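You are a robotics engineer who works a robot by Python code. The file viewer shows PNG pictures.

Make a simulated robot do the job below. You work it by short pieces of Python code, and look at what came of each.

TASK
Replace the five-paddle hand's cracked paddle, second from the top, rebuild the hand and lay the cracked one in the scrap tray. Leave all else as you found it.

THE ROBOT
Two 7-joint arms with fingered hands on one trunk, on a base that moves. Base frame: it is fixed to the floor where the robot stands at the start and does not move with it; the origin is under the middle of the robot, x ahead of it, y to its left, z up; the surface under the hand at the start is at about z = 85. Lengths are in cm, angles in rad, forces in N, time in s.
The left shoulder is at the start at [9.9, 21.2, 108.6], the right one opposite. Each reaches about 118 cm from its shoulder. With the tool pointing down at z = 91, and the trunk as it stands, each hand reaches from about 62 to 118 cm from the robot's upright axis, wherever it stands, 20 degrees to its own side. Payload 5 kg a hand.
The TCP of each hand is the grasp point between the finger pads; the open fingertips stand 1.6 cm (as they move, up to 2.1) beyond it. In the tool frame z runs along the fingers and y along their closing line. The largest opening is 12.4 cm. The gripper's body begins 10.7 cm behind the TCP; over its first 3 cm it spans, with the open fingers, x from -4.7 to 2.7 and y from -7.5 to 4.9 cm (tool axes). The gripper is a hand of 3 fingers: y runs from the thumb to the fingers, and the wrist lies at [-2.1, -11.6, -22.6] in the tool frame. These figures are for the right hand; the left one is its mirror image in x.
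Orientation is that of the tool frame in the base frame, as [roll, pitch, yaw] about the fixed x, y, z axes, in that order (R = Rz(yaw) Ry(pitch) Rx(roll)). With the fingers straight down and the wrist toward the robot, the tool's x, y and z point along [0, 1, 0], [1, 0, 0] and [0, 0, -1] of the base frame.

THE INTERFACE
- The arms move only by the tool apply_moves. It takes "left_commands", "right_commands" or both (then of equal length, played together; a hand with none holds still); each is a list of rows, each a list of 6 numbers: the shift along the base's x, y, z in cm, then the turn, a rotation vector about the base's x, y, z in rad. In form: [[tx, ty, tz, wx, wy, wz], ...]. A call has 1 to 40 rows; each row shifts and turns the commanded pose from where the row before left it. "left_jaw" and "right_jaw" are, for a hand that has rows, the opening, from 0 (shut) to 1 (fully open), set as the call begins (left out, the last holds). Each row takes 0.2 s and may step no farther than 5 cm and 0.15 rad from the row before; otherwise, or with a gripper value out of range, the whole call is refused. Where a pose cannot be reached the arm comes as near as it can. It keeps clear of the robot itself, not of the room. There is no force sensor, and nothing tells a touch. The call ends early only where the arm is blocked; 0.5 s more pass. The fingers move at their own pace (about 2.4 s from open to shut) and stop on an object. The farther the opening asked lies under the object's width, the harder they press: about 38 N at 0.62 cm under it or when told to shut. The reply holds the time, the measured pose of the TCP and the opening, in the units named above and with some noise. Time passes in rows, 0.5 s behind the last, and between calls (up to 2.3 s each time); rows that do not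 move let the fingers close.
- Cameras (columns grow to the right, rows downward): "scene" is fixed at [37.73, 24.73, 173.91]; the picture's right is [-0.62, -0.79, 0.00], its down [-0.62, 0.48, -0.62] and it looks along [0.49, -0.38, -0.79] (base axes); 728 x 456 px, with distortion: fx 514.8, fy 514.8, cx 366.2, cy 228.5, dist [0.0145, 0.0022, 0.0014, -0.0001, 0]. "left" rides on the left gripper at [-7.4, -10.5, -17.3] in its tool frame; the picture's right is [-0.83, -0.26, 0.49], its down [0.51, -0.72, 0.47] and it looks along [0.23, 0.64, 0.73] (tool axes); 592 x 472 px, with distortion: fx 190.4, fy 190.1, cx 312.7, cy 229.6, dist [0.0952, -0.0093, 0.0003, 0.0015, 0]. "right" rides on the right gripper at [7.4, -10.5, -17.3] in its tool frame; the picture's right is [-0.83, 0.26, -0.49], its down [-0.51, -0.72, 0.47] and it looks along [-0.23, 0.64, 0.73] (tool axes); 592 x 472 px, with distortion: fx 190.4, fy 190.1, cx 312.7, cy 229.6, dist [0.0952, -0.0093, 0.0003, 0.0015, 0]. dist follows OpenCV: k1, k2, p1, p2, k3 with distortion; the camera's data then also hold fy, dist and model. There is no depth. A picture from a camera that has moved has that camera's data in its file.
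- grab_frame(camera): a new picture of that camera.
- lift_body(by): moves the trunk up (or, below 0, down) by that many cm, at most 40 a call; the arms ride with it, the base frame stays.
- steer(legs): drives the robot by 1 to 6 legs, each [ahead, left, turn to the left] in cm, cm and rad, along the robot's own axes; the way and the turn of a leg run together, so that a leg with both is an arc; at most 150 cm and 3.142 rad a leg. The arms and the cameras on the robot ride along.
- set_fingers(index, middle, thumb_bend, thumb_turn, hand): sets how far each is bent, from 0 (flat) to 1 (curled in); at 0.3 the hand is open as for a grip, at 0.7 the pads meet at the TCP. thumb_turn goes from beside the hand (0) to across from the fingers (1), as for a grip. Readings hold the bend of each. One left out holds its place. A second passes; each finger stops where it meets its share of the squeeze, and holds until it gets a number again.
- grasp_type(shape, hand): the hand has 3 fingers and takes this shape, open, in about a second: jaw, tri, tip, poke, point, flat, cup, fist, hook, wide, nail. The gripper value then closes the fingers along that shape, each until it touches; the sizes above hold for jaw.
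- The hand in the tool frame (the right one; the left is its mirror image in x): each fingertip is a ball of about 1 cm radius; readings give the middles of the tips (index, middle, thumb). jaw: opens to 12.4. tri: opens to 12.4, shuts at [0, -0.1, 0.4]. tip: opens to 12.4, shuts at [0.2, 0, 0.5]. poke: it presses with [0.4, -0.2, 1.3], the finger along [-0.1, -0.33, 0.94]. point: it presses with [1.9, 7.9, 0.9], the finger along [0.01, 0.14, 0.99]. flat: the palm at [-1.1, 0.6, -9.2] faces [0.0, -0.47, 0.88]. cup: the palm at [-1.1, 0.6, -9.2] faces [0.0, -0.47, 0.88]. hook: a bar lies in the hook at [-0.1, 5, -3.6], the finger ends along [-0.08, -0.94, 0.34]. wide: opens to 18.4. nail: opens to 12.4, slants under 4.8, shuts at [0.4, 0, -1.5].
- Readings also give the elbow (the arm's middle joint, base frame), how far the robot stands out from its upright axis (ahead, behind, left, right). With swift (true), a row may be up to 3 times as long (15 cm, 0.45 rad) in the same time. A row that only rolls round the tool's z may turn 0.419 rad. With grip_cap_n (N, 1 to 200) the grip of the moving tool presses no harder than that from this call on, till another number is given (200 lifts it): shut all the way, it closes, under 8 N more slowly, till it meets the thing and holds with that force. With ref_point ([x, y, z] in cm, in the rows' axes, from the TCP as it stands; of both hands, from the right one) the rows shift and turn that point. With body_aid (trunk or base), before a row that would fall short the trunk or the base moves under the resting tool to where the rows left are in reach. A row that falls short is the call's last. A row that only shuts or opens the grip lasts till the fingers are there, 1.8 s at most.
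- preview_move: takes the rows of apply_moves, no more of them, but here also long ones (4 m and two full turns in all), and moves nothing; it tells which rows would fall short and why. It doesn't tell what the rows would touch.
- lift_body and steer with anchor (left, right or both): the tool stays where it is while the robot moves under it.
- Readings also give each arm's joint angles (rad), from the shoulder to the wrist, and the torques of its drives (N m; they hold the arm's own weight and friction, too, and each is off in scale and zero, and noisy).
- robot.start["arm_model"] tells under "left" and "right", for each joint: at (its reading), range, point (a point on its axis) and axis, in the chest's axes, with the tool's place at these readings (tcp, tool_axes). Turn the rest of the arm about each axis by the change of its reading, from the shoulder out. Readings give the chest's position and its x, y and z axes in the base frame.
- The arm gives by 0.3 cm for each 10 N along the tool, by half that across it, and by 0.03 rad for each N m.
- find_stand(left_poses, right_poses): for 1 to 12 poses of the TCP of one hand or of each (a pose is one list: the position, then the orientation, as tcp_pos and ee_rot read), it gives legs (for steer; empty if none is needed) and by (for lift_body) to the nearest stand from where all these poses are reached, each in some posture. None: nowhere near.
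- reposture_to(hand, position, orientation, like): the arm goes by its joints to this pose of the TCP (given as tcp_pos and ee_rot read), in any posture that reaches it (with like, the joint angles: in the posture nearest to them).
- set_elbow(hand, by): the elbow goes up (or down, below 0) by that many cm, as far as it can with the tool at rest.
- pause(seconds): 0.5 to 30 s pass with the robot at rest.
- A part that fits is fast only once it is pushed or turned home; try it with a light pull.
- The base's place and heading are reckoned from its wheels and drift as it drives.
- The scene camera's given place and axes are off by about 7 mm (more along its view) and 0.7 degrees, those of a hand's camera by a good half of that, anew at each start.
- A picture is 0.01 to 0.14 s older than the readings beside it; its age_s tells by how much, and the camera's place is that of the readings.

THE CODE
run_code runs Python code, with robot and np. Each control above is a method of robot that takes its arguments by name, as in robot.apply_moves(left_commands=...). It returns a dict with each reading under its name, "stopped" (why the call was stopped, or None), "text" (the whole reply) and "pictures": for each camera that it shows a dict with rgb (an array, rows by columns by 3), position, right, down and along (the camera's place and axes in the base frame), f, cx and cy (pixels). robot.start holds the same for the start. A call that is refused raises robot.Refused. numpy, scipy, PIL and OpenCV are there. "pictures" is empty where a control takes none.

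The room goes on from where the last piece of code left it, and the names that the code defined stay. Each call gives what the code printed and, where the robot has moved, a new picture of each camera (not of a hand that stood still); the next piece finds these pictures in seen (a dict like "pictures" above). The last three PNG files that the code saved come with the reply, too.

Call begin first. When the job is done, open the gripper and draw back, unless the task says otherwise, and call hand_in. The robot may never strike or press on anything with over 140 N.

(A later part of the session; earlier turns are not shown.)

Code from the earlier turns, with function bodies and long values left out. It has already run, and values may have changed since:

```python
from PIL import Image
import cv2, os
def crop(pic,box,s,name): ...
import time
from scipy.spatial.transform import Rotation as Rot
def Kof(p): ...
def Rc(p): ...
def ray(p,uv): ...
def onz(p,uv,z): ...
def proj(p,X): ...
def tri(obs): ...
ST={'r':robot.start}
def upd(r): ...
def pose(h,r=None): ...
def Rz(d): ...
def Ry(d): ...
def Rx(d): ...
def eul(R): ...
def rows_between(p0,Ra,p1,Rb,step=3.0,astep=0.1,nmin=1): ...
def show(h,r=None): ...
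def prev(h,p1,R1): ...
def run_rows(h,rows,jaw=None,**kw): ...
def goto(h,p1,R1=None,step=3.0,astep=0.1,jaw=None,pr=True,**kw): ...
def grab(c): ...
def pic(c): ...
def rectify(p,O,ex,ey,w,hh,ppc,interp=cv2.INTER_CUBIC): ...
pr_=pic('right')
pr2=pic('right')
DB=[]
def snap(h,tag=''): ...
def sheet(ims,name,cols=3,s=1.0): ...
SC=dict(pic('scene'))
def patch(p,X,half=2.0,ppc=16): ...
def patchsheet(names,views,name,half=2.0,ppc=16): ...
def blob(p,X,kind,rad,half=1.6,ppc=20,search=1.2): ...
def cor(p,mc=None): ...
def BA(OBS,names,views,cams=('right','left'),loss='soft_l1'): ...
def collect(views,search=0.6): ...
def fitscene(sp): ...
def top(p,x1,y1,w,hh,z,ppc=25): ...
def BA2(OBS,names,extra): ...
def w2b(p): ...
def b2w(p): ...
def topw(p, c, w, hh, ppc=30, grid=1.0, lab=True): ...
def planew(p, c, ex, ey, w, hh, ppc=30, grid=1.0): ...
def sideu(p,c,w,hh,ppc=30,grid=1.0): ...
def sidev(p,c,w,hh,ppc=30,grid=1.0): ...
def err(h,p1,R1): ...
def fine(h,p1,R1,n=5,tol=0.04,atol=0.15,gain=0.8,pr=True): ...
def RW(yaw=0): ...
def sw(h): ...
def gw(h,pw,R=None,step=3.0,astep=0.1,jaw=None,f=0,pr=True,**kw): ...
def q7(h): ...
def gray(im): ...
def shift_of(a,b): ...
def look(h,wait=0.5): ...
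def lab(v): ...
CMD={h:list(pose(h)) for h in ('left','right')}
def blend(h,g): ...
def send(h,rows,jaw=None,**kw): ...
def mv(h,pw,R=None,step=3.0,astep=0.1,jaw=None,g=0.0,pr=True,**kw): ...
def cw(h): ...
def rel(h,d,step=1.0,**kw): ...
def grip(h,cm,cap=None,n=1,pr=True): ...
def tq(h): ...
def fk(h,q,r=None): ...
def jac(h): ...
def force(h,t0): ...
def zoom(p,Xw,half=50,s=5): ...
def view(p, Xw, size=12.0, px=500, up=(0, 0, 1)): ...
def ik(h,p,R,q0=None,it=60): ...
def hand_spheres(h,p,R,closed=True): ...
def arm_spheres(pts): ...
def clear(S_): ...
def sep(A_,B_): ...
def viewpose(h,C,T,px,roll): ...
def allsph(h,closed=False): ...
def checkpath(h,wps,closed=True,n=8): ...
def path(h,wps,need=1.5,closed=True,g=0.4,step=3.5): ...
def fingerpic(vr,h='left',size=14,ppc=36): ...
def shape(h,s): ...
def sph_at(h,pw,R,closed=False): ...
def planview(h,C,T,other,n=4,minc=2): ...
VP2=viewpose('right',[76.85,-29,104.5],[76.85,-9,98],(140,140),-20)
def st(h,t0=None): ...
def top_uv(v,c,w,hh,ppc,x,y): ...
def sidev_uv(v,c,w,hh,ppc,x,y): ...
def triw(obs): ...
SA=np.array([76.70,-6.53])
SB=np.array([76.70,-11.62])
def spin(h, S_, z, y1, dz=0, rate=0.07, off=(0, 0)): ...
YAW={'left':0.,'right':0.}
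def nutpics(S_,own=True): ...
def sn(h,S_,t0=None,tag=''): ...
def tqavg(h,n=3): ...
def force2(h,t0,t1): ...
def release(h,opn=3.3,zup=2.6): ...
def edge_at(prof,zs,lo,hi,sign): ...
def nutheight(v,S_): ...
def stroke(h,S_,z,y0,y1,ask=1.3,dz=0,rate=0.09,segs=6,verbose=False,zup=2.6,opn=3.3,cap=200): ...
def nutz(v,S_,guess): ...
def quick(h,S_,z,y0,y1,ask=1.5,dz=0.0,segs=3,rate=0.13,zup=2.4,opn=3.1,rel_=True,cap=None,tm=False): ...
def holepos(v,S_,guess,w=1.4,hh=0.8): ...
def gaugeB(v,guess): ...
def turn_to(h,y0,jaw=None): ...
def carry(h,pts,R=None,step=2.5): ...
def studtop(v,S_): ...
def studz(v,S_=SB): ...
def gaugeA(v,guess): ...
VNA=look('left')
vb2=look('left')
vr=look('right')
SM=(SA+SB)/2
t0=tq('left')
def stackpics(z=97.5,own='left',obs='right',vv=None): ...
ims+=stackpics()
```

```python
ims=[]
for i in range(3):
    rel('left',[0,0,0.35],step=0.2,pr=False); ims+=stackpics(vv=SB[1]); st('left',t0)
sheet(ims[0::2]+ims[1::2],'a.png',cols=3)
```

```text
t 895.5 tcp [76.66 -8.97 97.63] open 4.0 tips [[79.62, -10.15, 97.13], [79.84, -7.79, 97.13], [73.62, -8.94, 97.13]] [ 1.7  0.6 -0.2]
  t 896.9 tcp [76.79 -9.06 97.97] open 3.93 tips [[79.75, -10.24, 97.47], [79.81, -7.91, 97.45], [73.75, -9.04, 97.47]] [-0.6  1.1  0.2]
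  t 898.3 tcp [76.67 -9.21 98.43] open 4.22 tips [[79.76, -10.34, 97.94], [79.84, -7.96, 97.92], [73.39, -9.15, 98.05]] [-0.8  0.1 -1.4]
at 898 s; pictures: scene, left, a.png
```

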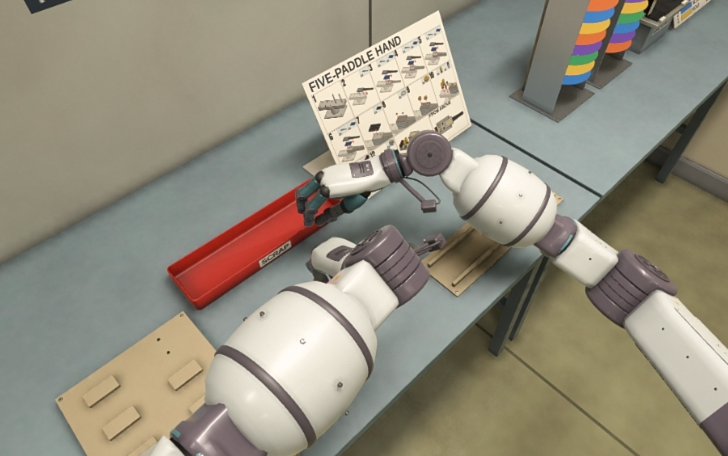

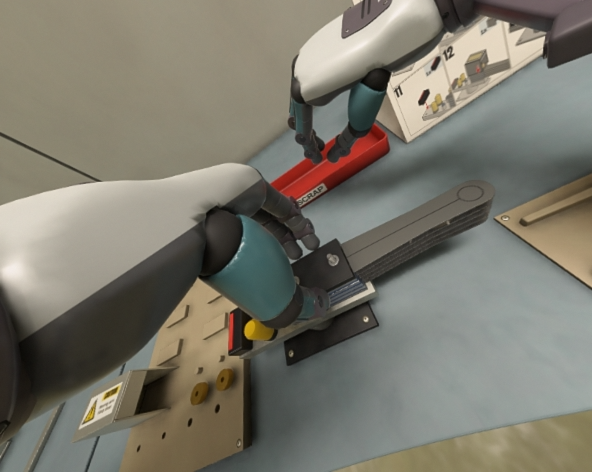

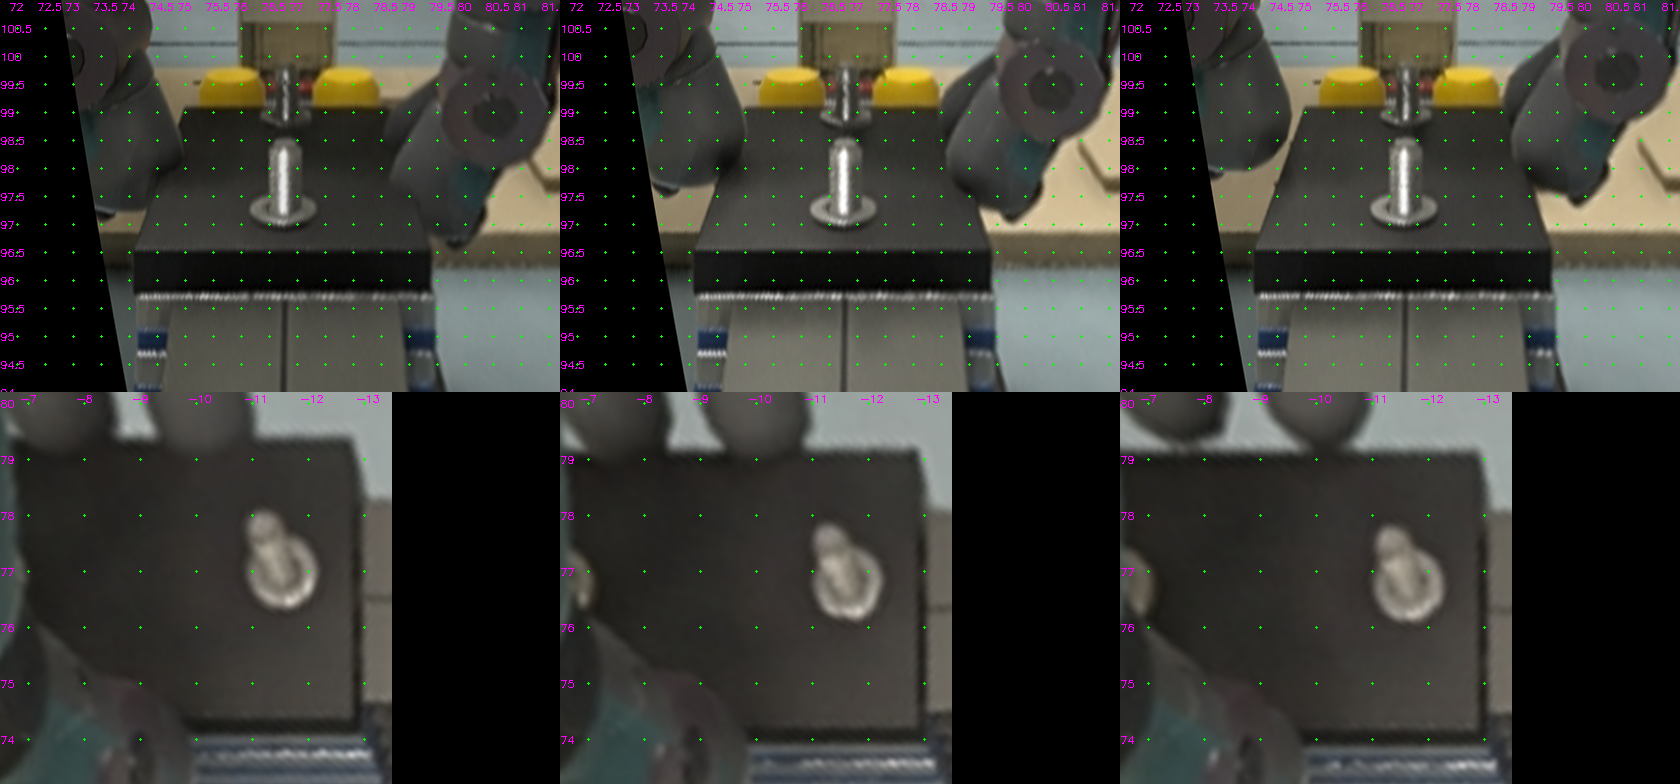

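```python
grip('left',6.0,cap=200,pr=False)
mv('left',[*SM,97.6],RW(0),step=0.8,g=0.3)
mv('left',[*SM,96.9],RW(0),step=0.8,g=0.3)
t0=tqavg('left',2)
grip('left',4.45,cap=4); upd(robot.pause(seconds=0.5)); st('left',t0)
ims=stackpics(vv=SB[1])
for i in range(2):
    rel('left',[0,0,0.2],step=0.2,pr=False); st('left',t0); ims+=stackpics(vv=SB[1]); st('left',t0)
sheet(ims[0::2]+ims[1::2],'a.png',cols=3)
```

```text
left t 904.7 W [76.61 -9.24 97.7 ] rv [-0.34 -0.15  0.04] open 5.56 stop None
left t 906.1 W [76.69 -9.1  97.05] rv [-0.34 -0.15  0.04] open 5.56 stop None
left t 908.2 W [76.72 -9.1  97.05] rv [-0.34 -0.15  0.04] open 4.58 stop None
   tips [[-1.28, 3.13, 0.47], [1.21, 3.27, 0.4], [0.0, -3.07, 0.27]] bend [0.56, 0.55, 0.56, 1.0]
  t 908.8 tcp [76.72 -9.09 97.07] open 4.32 tips [[79.79, -10.43, 96.62], [79.92, -7.95, 96.69], [73.65, -9.1, 96.79]] [-1.2  1.3  1.1]
  t 909.9 tcp [76.73 -9.08 97.09] open 4.29 tips [[79.96, -10.23, 96.55], [80.03, -7.89, 96.58], [73.53, -9.12, 96.62]] [ 2.6 -1.5 -0.4]
  t 910.4 tcp [76.73 -9.08 97.09] open 4.36 tips [[79.96, -10.23, 96.55], [80.03, -7.89, 96.58], [73.47, -9.09, 96.67]] [ 1.9 -1.  -0.1]
  t 911.3 tcp [76.6  -9.02 97.37] open 4.11 tips [[79.78, -10.34, 96.8], [79.81, -7.74, 96.84], [73.59, -9.06, 97.0]] [ 0.6  0.2 -1. ]
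  t 911.8 tcp [76.62 -9.02 97.36] open 4.19 tips [[79.66, -10.33, 96.86], [79.83, -7.74, 96.82], [73.61, -9.06, 97.0]] [-0.8  1.3  0.4]
at 912 s; pictures: scene, left, a.png
```

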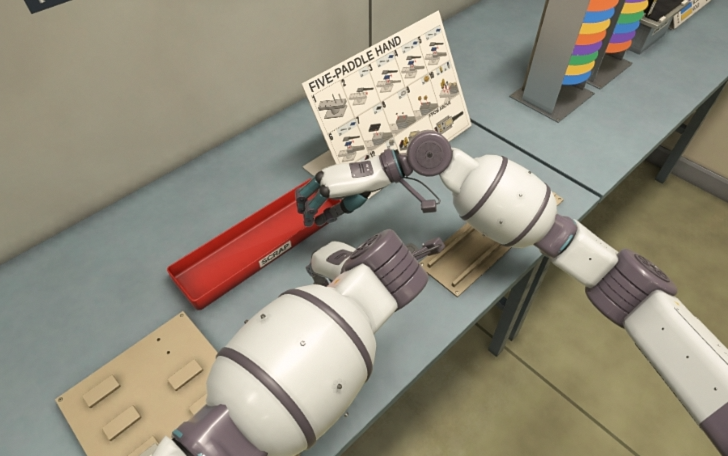

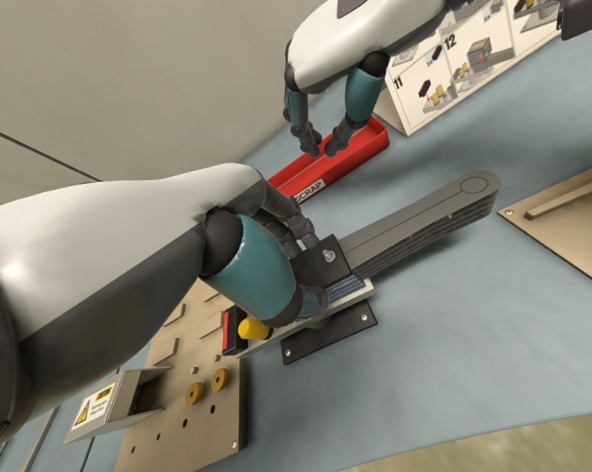

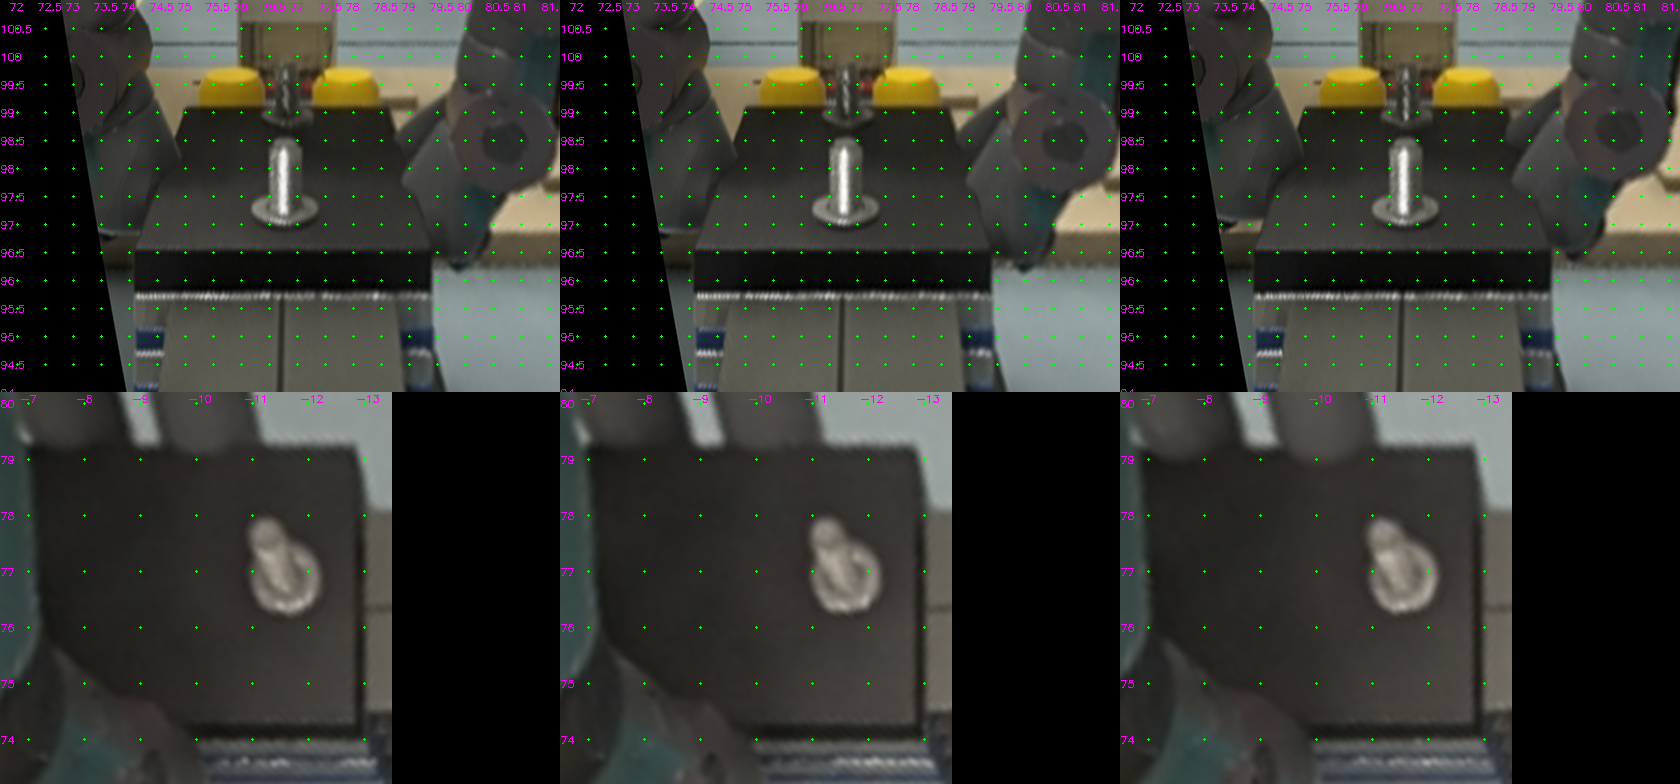

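```python
grip('left',6.0,cap=200,pr=False)
mv('left',[*SM,96.95],RW(0),step=0.8,g=0.3)
for sgn in (1,-1):
    mv('left',[SM[0]+sgn*0.2,SM[1],96.95],pr=False); t0=tqavg('left')
    for d in np.arange(0.4,1.6,0.15):
        mv('left',[SM[0]+sgn*d,SM[1],96.95],pr=False); F=force2('left',t0,tqavg('left',2)); print('%.2f'%(sgn*d),F,end=''); st('left')
        if np.linalg.norm(F)>10: break
    mv('left',[*SM,96.95],step=0.5,pr=False)
```

```text
left t 914.3 W [76.74 -9.03 96.92] rv [0.06 0.21 0.04] open 5.69 stop None
0.40 [ 0.6  0.2 -0.3]  t 917.8 tcp [77.04 -9.04 97.06] open 5.69 tips [[80.95, -10.34, 96.56], [81.05, -7.82, 96.6], [73.02, -9.08, 96.59]] 
0.55 [ 0.2  0.2 -0.4]  t 919.2 tcp [77.12 -9.04 97.01] open 5.69 tips [[81.03, -10.35, 96.51], [81.13, -7.83, 96.55], [73.1, -9.09, 96.54]] 
0.70 [-2.2  0.4  0.4]  t 920.7 tcp [77.46 -9.13 96.99] open 5.73 tips [[81.37, -10.43, 96.49], [81.46, -7.91, 96.53], [73.43, -9.17, 96.52]] 
0.85 [-1.   0.4 -0.9]  t 922.2 tcp [77.41 -8.93 96.99] open 6.02 tips [[81.31, -10.24, 96.49], [81.41, -7.72, 96.53], [73.34, -8.92, 96.66]] 
1.00 [-3.3  0.4  0.6]  t 923.9 tcp [77.62 -8.99 96.94] open 5.98 tips [[81.53, -10.3, 96.44], [81.63, -7.78, 96.48], [73.49, -9.0, 96.58]] 
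1.15 [-1.6  0.1 -0.4]  t 925.5 tcp [77.75 -9.03 97.11] open 5.97 tips [[81.66, -10.33, 96.61], [81.76, -7.81, 96.65], [73.69, -9.06, 96.73]] 
1.30 [-4.1 -0.8  0.9]  t 927.1 tcp [77.92 -9.07 97.11] open 5.99 tips [[81.83, -10.38, 96.61], [81.93, -7.86, 96.66], [73.67, -9.0, 96.7]] 
1.45 [-5.2 -0.9  0.6]  t 928.6 tcp [77.93 -9.1  96.94] open 6.01 tips [[81.84, -10.4, 96.44], [81.94, -7.88, 96.49], [73.74, -9.05, 96.65]] 
1.60 [-10.9   1.1   1.1]  t 930.5 tcp [78.07 -9.21 97.07] open 6.02 tips [[82.03, -10.55, 96.51], [82.08, -8.0, 96.62], [73.85, -9.13, 96.79]] 
-0.40 [-1.4  1.7  1.5]  t 935.2 tcp [76.28 -9.06 97.01] open 5.89 tips [[80.26, -10.3, 96.56], [80.29, -7.84, 96.57], [72.18, -9.03, 96.59]] 
-0.55 [-1.1  2.3  1.8]  t 937.1 tcp [76.09 -9.04 96.88] open 6.0 tips [[80.15, -10.22, 96.41], [80.1, -7.82, 96.44], [71.99, -9.02, 96.46]] 
-0.70 [-0.6  2.2  1.9]  t 939.0 tcp [75.99 -8.98 96.94] open 5.98 tips [[80.03, -10.2, 96.43], [80.0, -7.76, 96.5], [71.89, -8.96, 96.52]] 
-0.85 [1.8 2.9 1.8]  t 940.6 tcp [75.95 -8.96 96.88] open 6.01 tips [[79.89, -10.26, 96.5], [79.95, -7.74, 96.44], [71.85, -8.93, 96.46]] 
-1.00 [2.  3.  1.7]  t 942.6 tcp [75.89 -8.99 96.9 ] open 5.99 tips [[79.87, -10.2, 96.34], [79.79, -7.73, 96.42], [71.79, -8.97, 96.49]] 
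-1.15 [6.3 1.  1.7]  t 944.3 tcp [75.89 -8.99 96.95] open 6.04 tips [[79.83, -10.16, 96.46], [79.79, -7.72, 96.48], [71.79, -8.98, 96.53]] 
-1.30 [8.6 1.9 2.6]  t 946.1 tcp [75.83 -9.   96.98] open 6.05 tips [[79.84, -10.24, 96.49], [79.88, -7.68, 96.5], [71.73, -8.98, 96.54]] 
-1.45 [9.9 3.1 2.6]  t 947.8 tcp [75.78 -8.96 97.  ] open 6.08 tips [[79.71, -10.16, 96.51], [79.78, -7.7, 96.54], [71.69, -8.95, 96.56]]
at 949 s; pictures: scene, left
```

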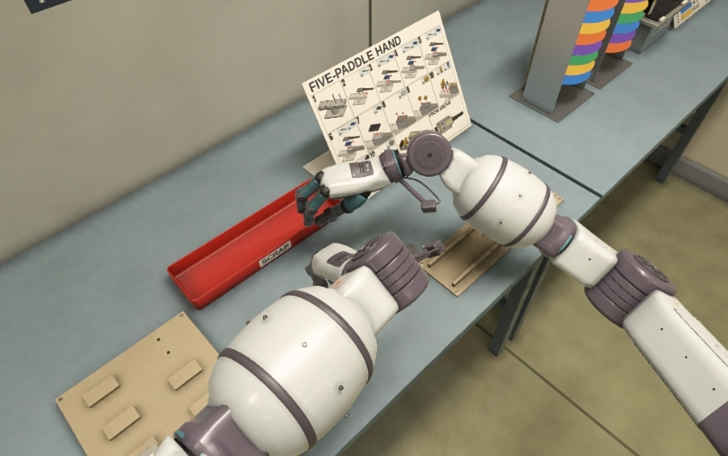

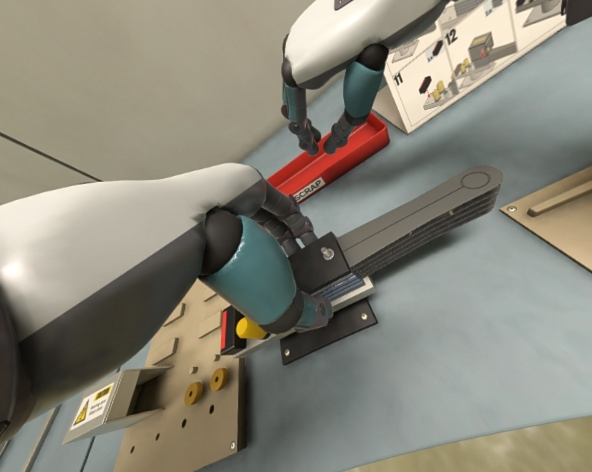

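```python
mv('left',[*SM,96.95],RW(0),step=0.8,g=0.4)
t0=tqavg('left',2)
grip('left',3.8,cap=6,pr=False); st('left',t0); send('left',[[0]*6]*2,grip_cap_n=12); upd(robot.pause(seconds=0.5)); st('left',t0)
ims=stackpics(vv=SB[1])
for i in range(2):
    rel('left',[0,0,0.25],step=0.25,pr=False); st('left',t0); ims+=stackpics(vv=SB[1]); st('left',t0)
sheet(ims[0::2]+ims[1::2],'a.png',cols=3)
```

```text
left t 950.1 W [76.59 -8.98 96.85] rv [ 0.34 -0.15  0.1 ] open 5.92 stop None
  t 952.4 tcp [76.67 -8.97 96.85] open 4.59 tips [[80.01, -10.3, 96.3], [79.93, -7.73, 96.34], [73.38, -8.94, 96.43]] [0.7 0.9 1. ]
  t 953.5 tcp [76.81 -8.96 97.01] open 4.37 tips [[80.06, -10.17, 96.49], [80.07, -7.72, 96.5], [73.52, -8.88, 96.59]] [ 1.6 -0.3  0.7]
  t 954.6 tcp [76.62 -8.99 97.17] open 4.34 tips [[79.87, -10.21, 96.65], [79.88, -7.76, 96.65], [73.45, -8.95, 96.8]] [ 2.5 -0.2 -1.7]
  t 955.1 tcp [76.62 -8.99 97.17] open 4.34 tips [[79.87, -10.21, 96.65], [79.88, -7.76, 96.65], [73.45, -8.95, 96.8]] [ 1.5  0.8 -0.6]
  t 955.6 tcp [76.7  -9.01 97.35] open 4.32 tips [[79.83, -10.26, 96.79], [79.96, -7.78, 96.83], [73.4, -8.98, 96.99]] [ 2.2  2.1 -1.3]
  t 956.1 tcp [76.7  -9.01 97.35] open 4.32 tips [[79.83, -10.26, 96.79], [79.86, -7.89, 96.87], [73.4, -8.98, 96.99]] [-0.1  1.5 -2.2]
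at 956 s; pictures: scene, left, a.png
```

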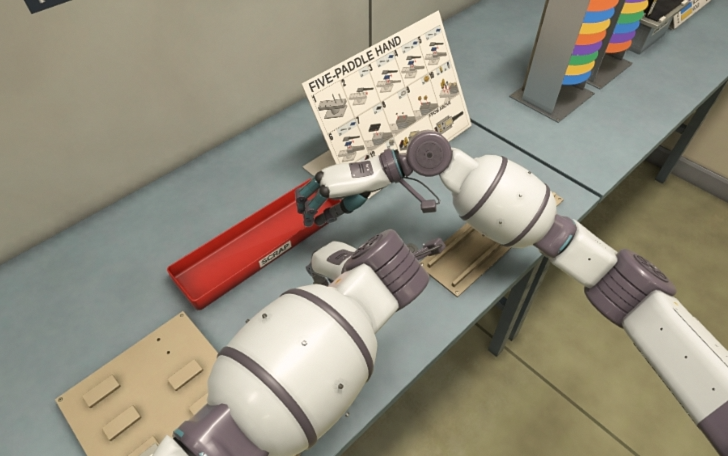

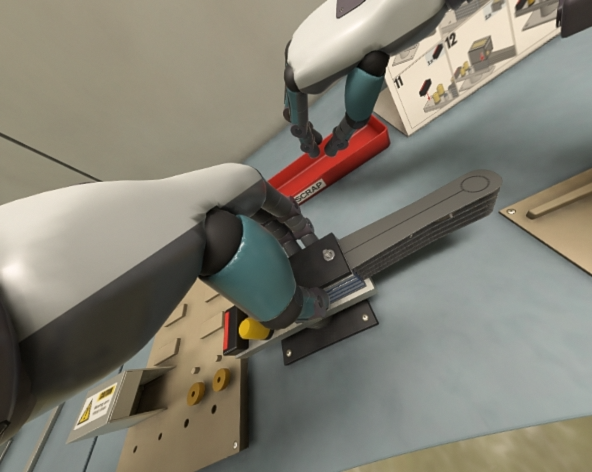

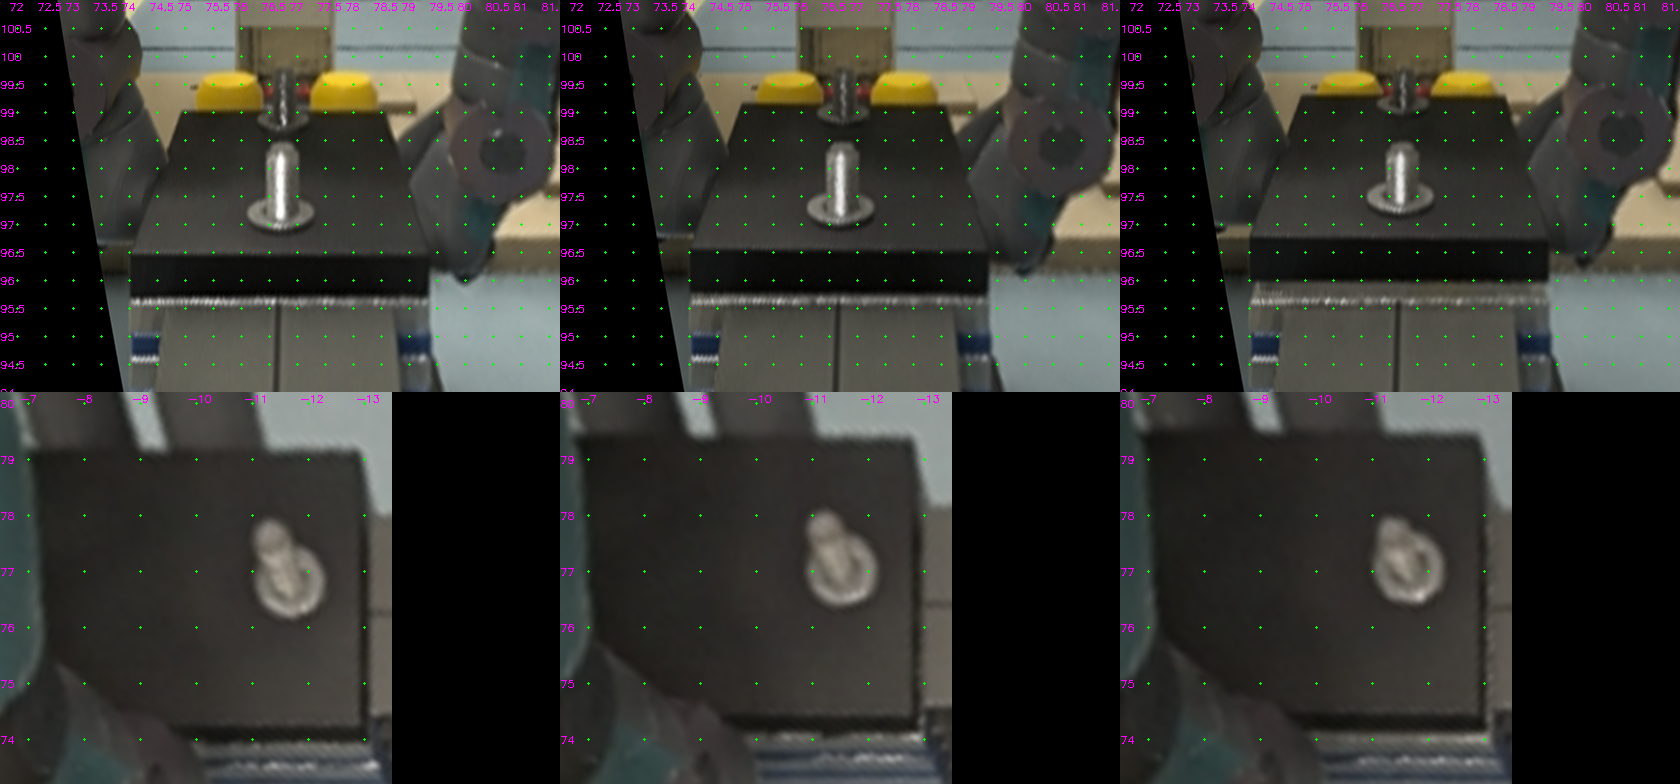

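```python
ims=[]
for i in range(4):
    rel('left',[0,0,0.6],step=0.15,pr=False); ims+=stackpics(98.5,vv=SB[1]); st('left',t0)
    if i==3: PLATE_UP=(look('left',0),look('right',0),cw('left').copy())
    if ST['r']['left_opening']<4.0: break
sheet(ims[0::2]+ims[1::2],'a.png',cols=4,s=0.8)
```

```text
t 957.8 tcp [76.76 -8.87 97.95] open 4.3 tips [[79.88, -10.12, 97.39], [79.92, -7.75, 97.47], [73.46, -8.83, 97.59]] [-1.3  0.6 -0.8]
  t 959.3 tcp [76.76 -9.   98.58] open 4.29 tips [[79.88, -10.25, 98.02], [79.92, -7.88, 98.1], [73.46, -8.96, 98.22]] [ 0.2 -0.1 -1.6]
  t 961.1 tcp [76.7  -8.85 99.16] open 4.25 tips [[79.82, -10.1, 98.6], [79.86, -7.73, 98.68], [73.42, -9.05, 98.69]] [-1.   0.5  1. ]
  t 962.8 tcp [76.64 -8.87 99.72] open 4.25 tips [[79.76, -10.11, 99.16], [79.81, -7.51, 99.14], [73.36, -9.06, 99.25]] [-0.9  0.6  0. ]
at 963 s; pictures: scene, left, a.png
```

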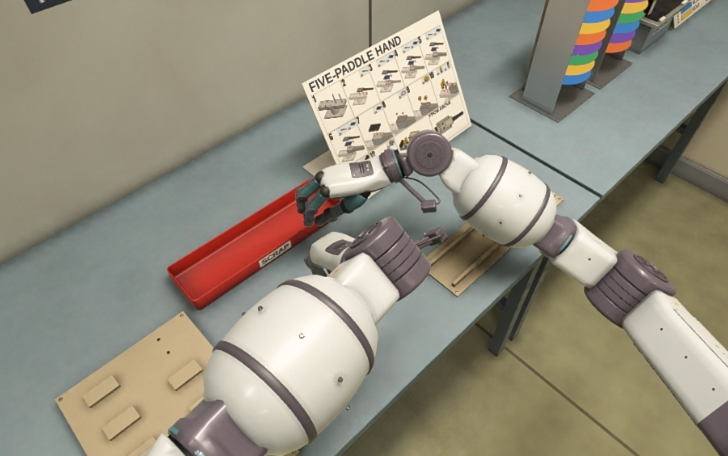

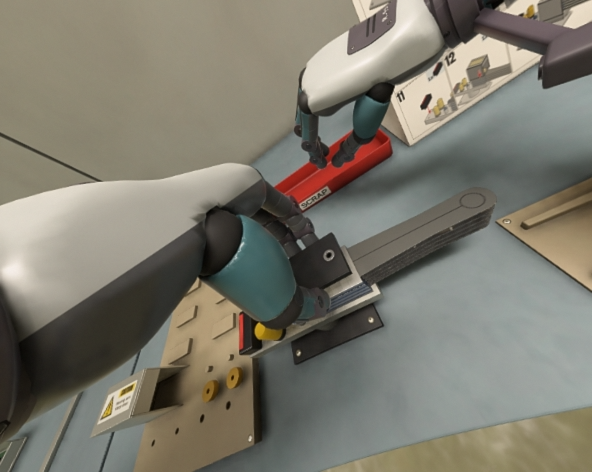

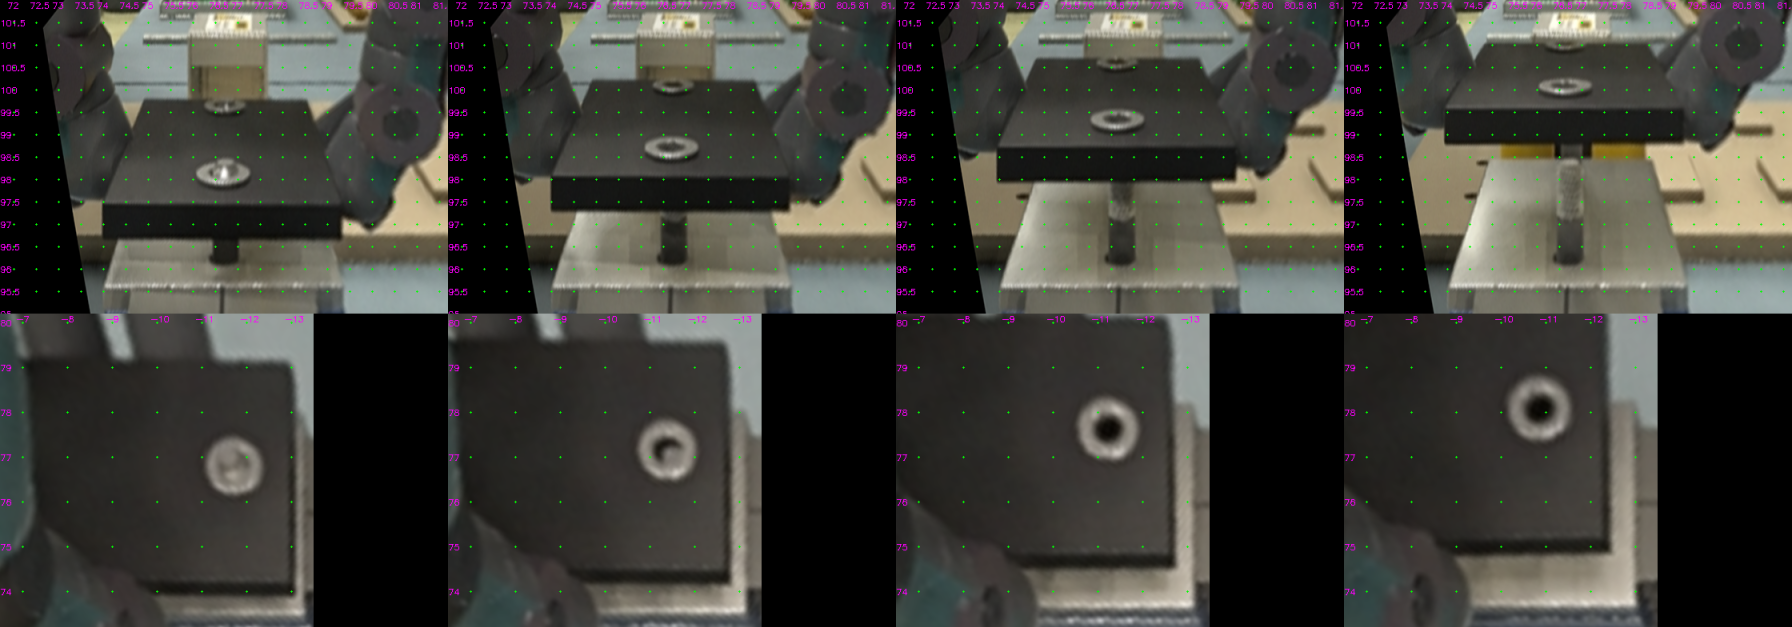

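```python
vs=[cor(DB[11]),cor(DB[9]),cor(DB[8]),cor(SC)]
sheet([topw(v,[86.5,17.8,87.3],9,13,44,grid=1) for v in vs],'a.png',cols=4)
```

```text
at 963 s; pictures: a.png
```

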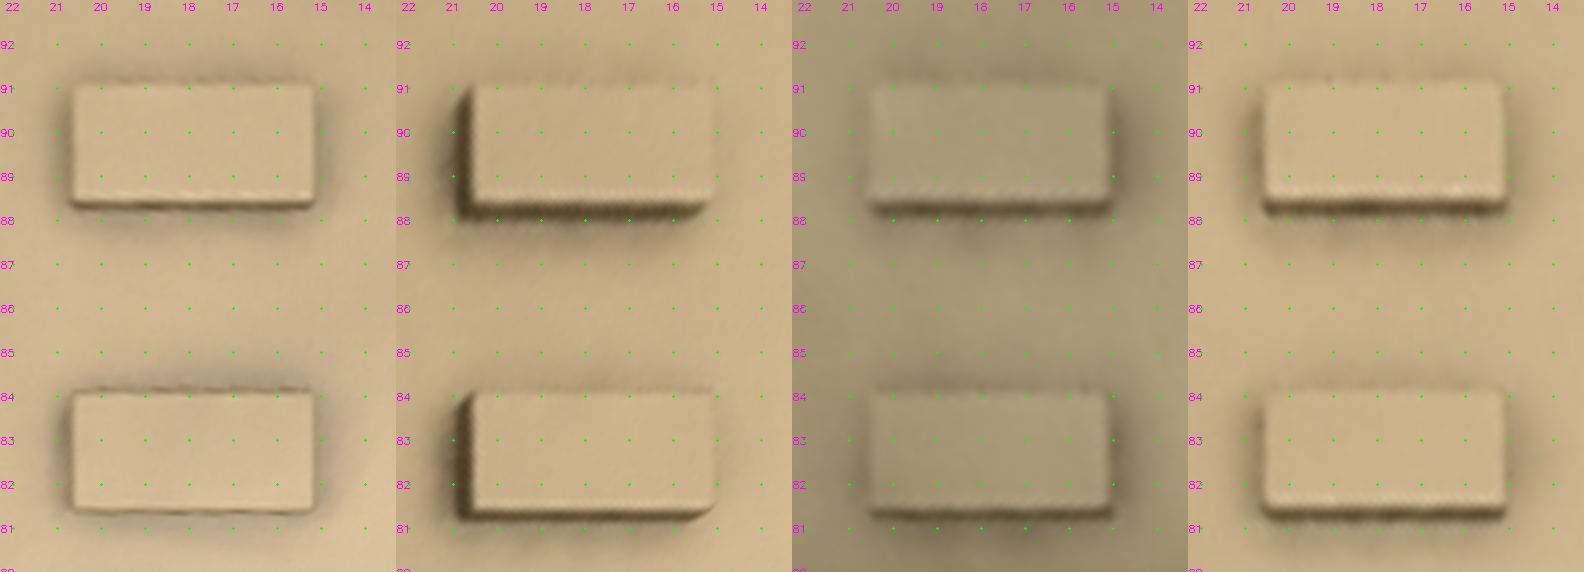

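```python
v0_=cor(DB[0]); v1_=cor(DB[1]); v2_=cor(DB[2]); 
print(triw([(v0_,(26,300)),(v1_,(132,200)),(cor(DB[15]),(411,258)),(v2_,(837-592,263))]))
sheet([topw(v,[73.5,-33,86.58],9,14,42,grid=1) for v in (v0_,v1_,cor(DB[15]),cor(SC))],'a.png',cols=4)
sheet([topw(v,[73.5,-33,85.4],9,14,42,grid=1) for v in (v0_,v1_,cor(DB[15]),cor(SC))],'b.png',cols=4)
pr2c=cor(dict(pr2,cam='right')); prc=cor(dict(pr_,cam='right'))
sheet([topw(v,[80,-56.7,87.18],9,26,34,grid=1) for v in (prc,pr2c,v0_,cor(SC))],'c.png',cols=4)
```

```text
(array([ 68.015, -31.154,  85.755]), [0.19, 0.08, 0.22, 0.22])
at 963 s; pictures: a.png, b.png, c.png
```

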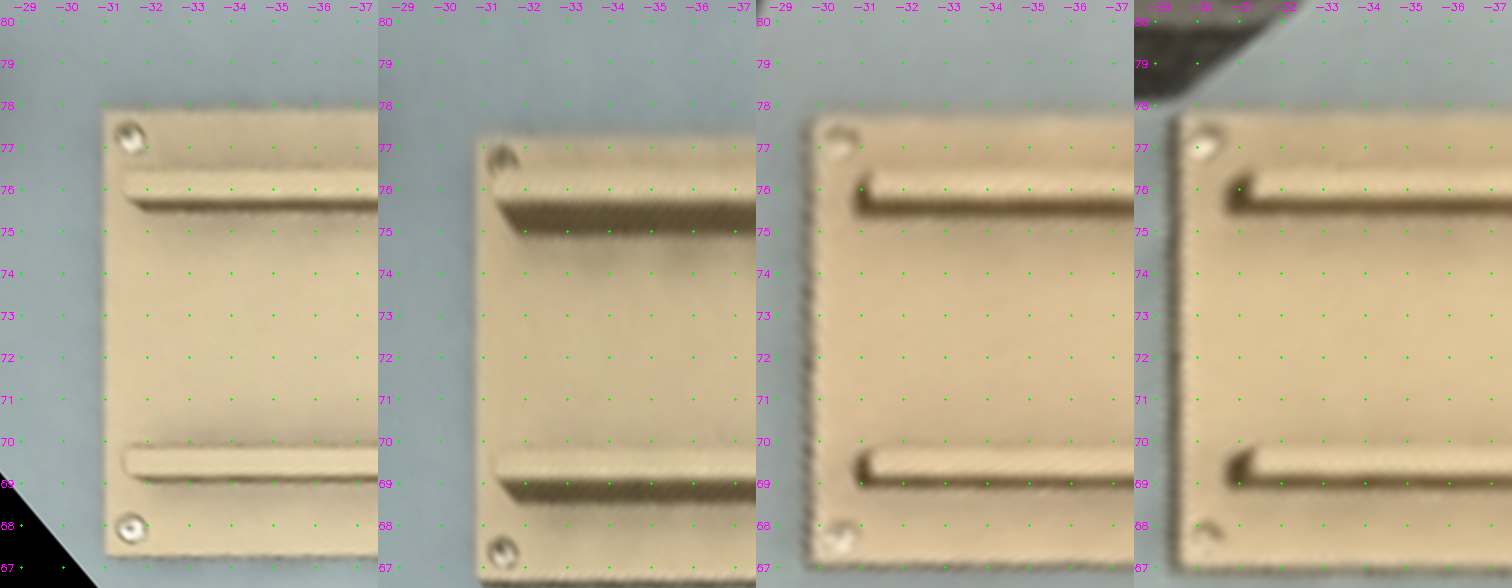

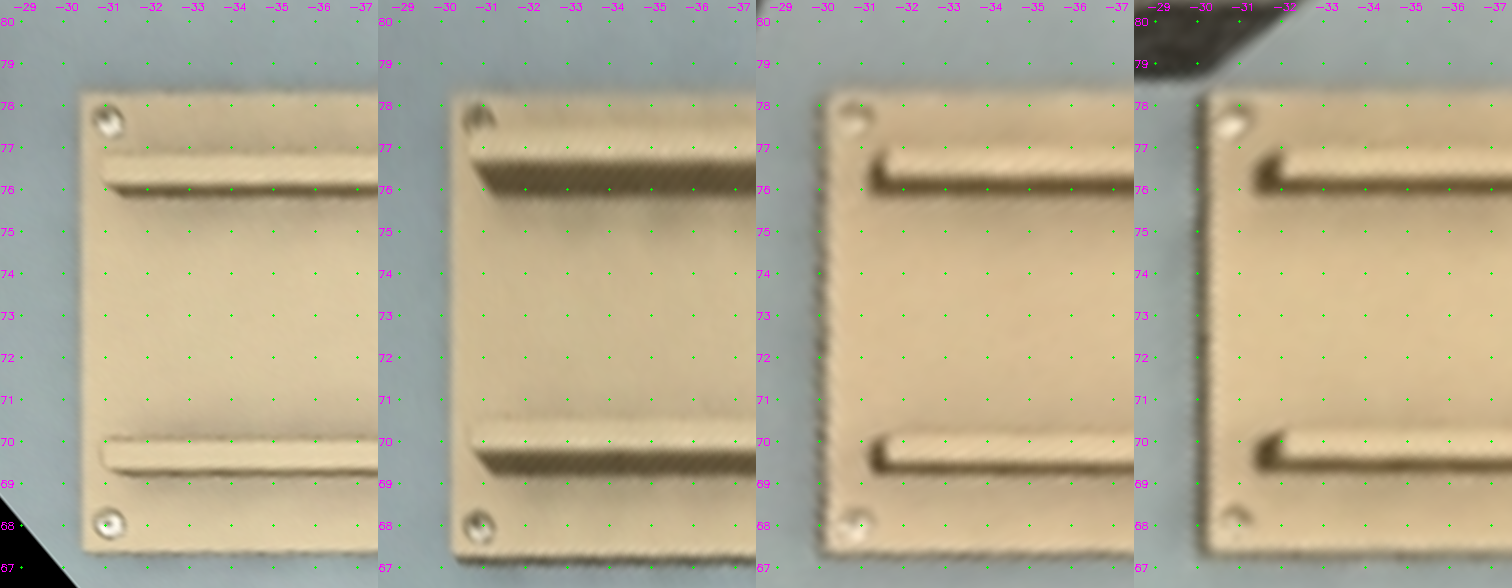

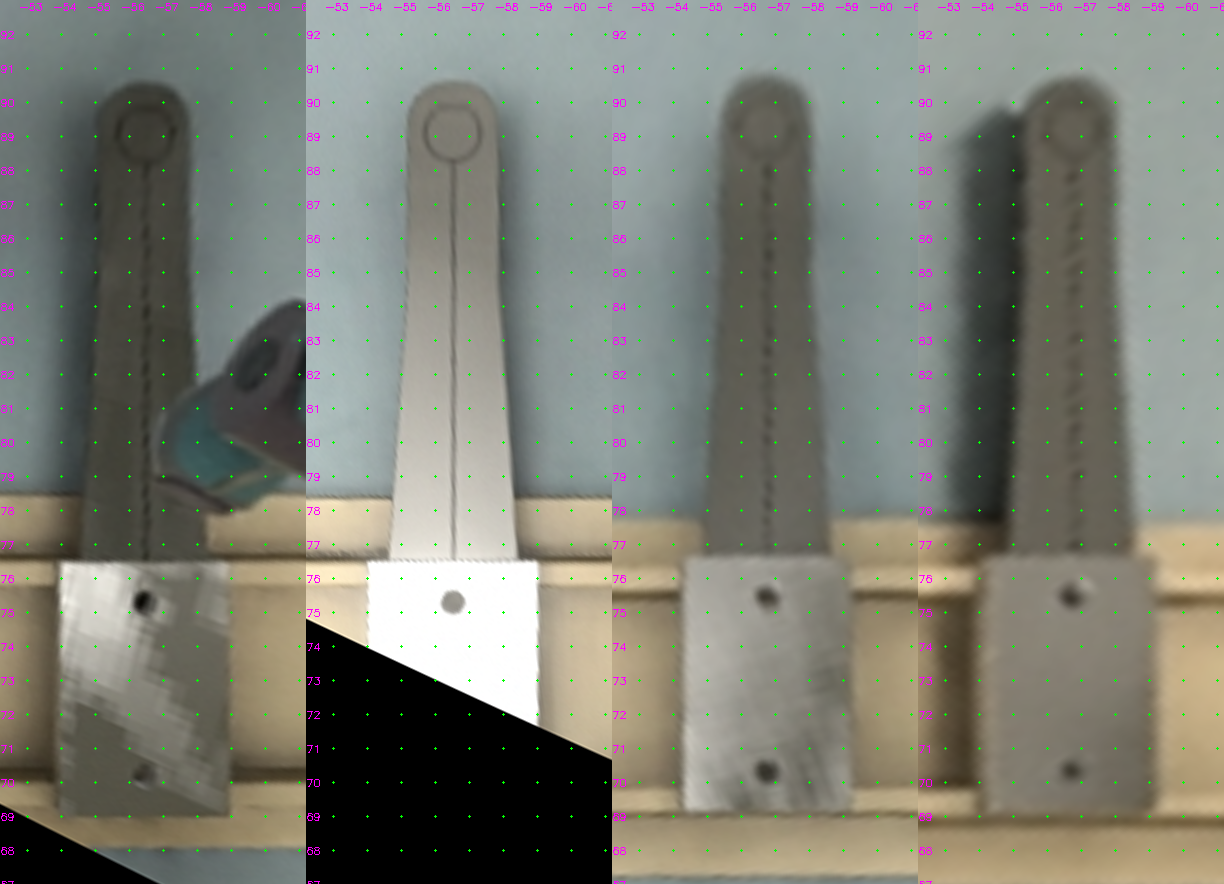

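```python
rel('left',[0,0,2.5],step=0.4,pr=False); st('left')
upd(robot.pause(seconds=0.5)); blend('right',0.5)
RHOME=(w2b([62,-72,112]),RW(0))
ok=path('right',[(VP2[0]+w2b([-3,-10,12]),VP2[1]),(w2b([74,-55,114]),RW(20)),RHOME],step=3); YAW['right']=0
st('left')
PLP=np.array([72.85,-38.5])
checkpath('left',[(w2b([*PLP,102]),RW(-90)),(w2b([*PLP,92]),RW(-90))],closed=False)
rows=rows_between(CMD['left'][0],CMD['left'][1],w2b([*PLP,102]),RW(-90),2,0.08)+rows_between(w2b([*PLP,102]),RW(-90),w2b([*PLP,87.2]),RW(-90),2,0.08)
print(robot.preview_move(left_commands=rows)['text'])
```

```text
t 964.6 tcp [ 76.64  -9.   102.5 ] open 4.25 tips [[79.76, -10.24, 101.94], [79.81, -7.64, 101.92], [73.39, -8.98, 102.09]] 
clear room 6.0 other arm 8.4
right t 972.5 W [ 62.14 -72.07 111.88] rv [ 0.11 -0.32  0.1 ] open 0.48 stop None
  t 972.5 tcp [ 76.75  -8.89 102.29] open 4.29 tips [[79.9, -10.01, 101.83], [79.96, -7.68, 101.86], [73.31, -8.94, 101.91]] 
clear room 1.7 other arm 23.8
every row is in reach
left fingertips at the last pose, as now bent (base frame): [[75.5, -34.2, 86.6], [77.9, -34.0, 86.6], [76.0, -27.6, 86.7]]
at 973 s; pictures: scene, right, left
```

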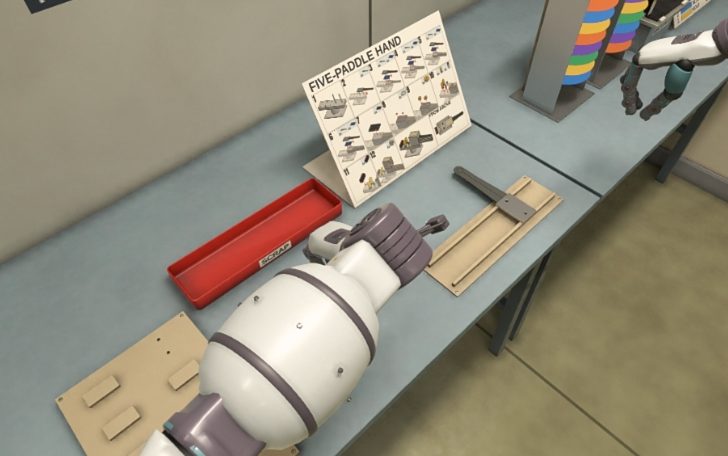

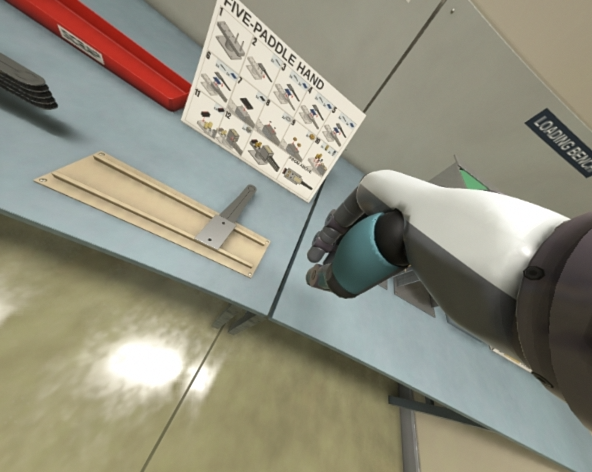

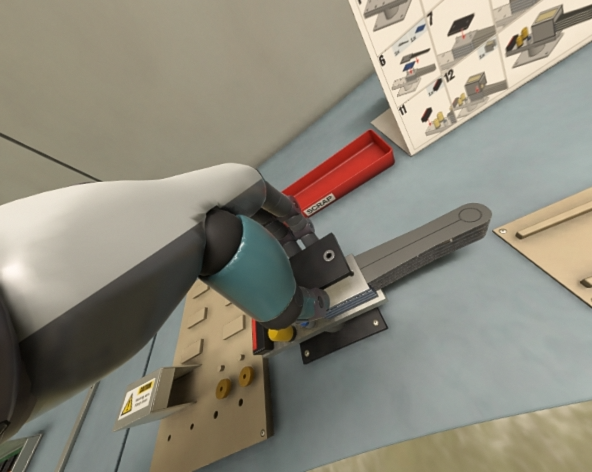

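```python
def smooth(h,pw,R=None,vmax=1.5,wmax=0.07,g=0.5,pr=True,**kw):
    p0,Ra=CMD[h]; R=Ra if R is None else R; d=w2b(pw)-p0; w=Rot.from_matrix(R@Ra.T).as_rotvec()
    n=int(np.ceil(max(np.linalg.norm(d)/vmax,np.linalg.norm(w)/wmax,1)*1.5)); n=min(max(n,2),40)
    s=np.linspace(0,1,n+1); s=np.diff(3*s**2-2*s**3)
    r=send(h,[list(map(float,np.r_[d,w]*k)) for k in s],**kw)
    if g and not r['stopped']: upd(robot.pause(seconds=0.5)); blend(h,g)
    if pr: sw(h)
    return r
S_=sph_at('left',[*PLP,87.2],RW(-90),True); print([round(clear([s]),1) for s in S_])
smooth('left',[*PLP,102],RW(-90)); YAW['left']=-90
smooth('left',[*PLP,90.3],RW(-90)); st('left')
vl=look('left')
sheet([topw(vl,[*PLP,90.3],12,12,50,grid=1),topw(vl,[*PLP,86.58],12,12,50,grid=1)],'a.png',cols=2)
```

```text
[np.float64(-2.2), np.float64(-2.0), np.float64(0.9), np.float64(1.2), np.float64(4.5), np.float64(3.5), np.float64(3.9), np.float64(2.9), np.float64(5.6), np.float64(9.3), np.float64(9.9), np.float64(11.9), np.float64(9.2), np.float64(5.1), np.float64(4.1), np.float64(25.4), np.float64(18.5)]
left t 980.1 W [ 72.93 -38.43 102.05] rv [  0.06  -0.21 -89.68] open 4.45 stop None
left t 983.3 W [ 72.83 -38.42  90.31] rv [  0.25  -0.2  -90.26] open 4.53 stop None
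  t 983.3 tcp [ 72.83 -38.42  90.31] open 4.53 tips [[71.63, -41.52, 89.95], [73.96, -41.54, 89.9], [72.9, -35.06, 90.04]]
at 984 s; pictures: scene, left, a.png
```

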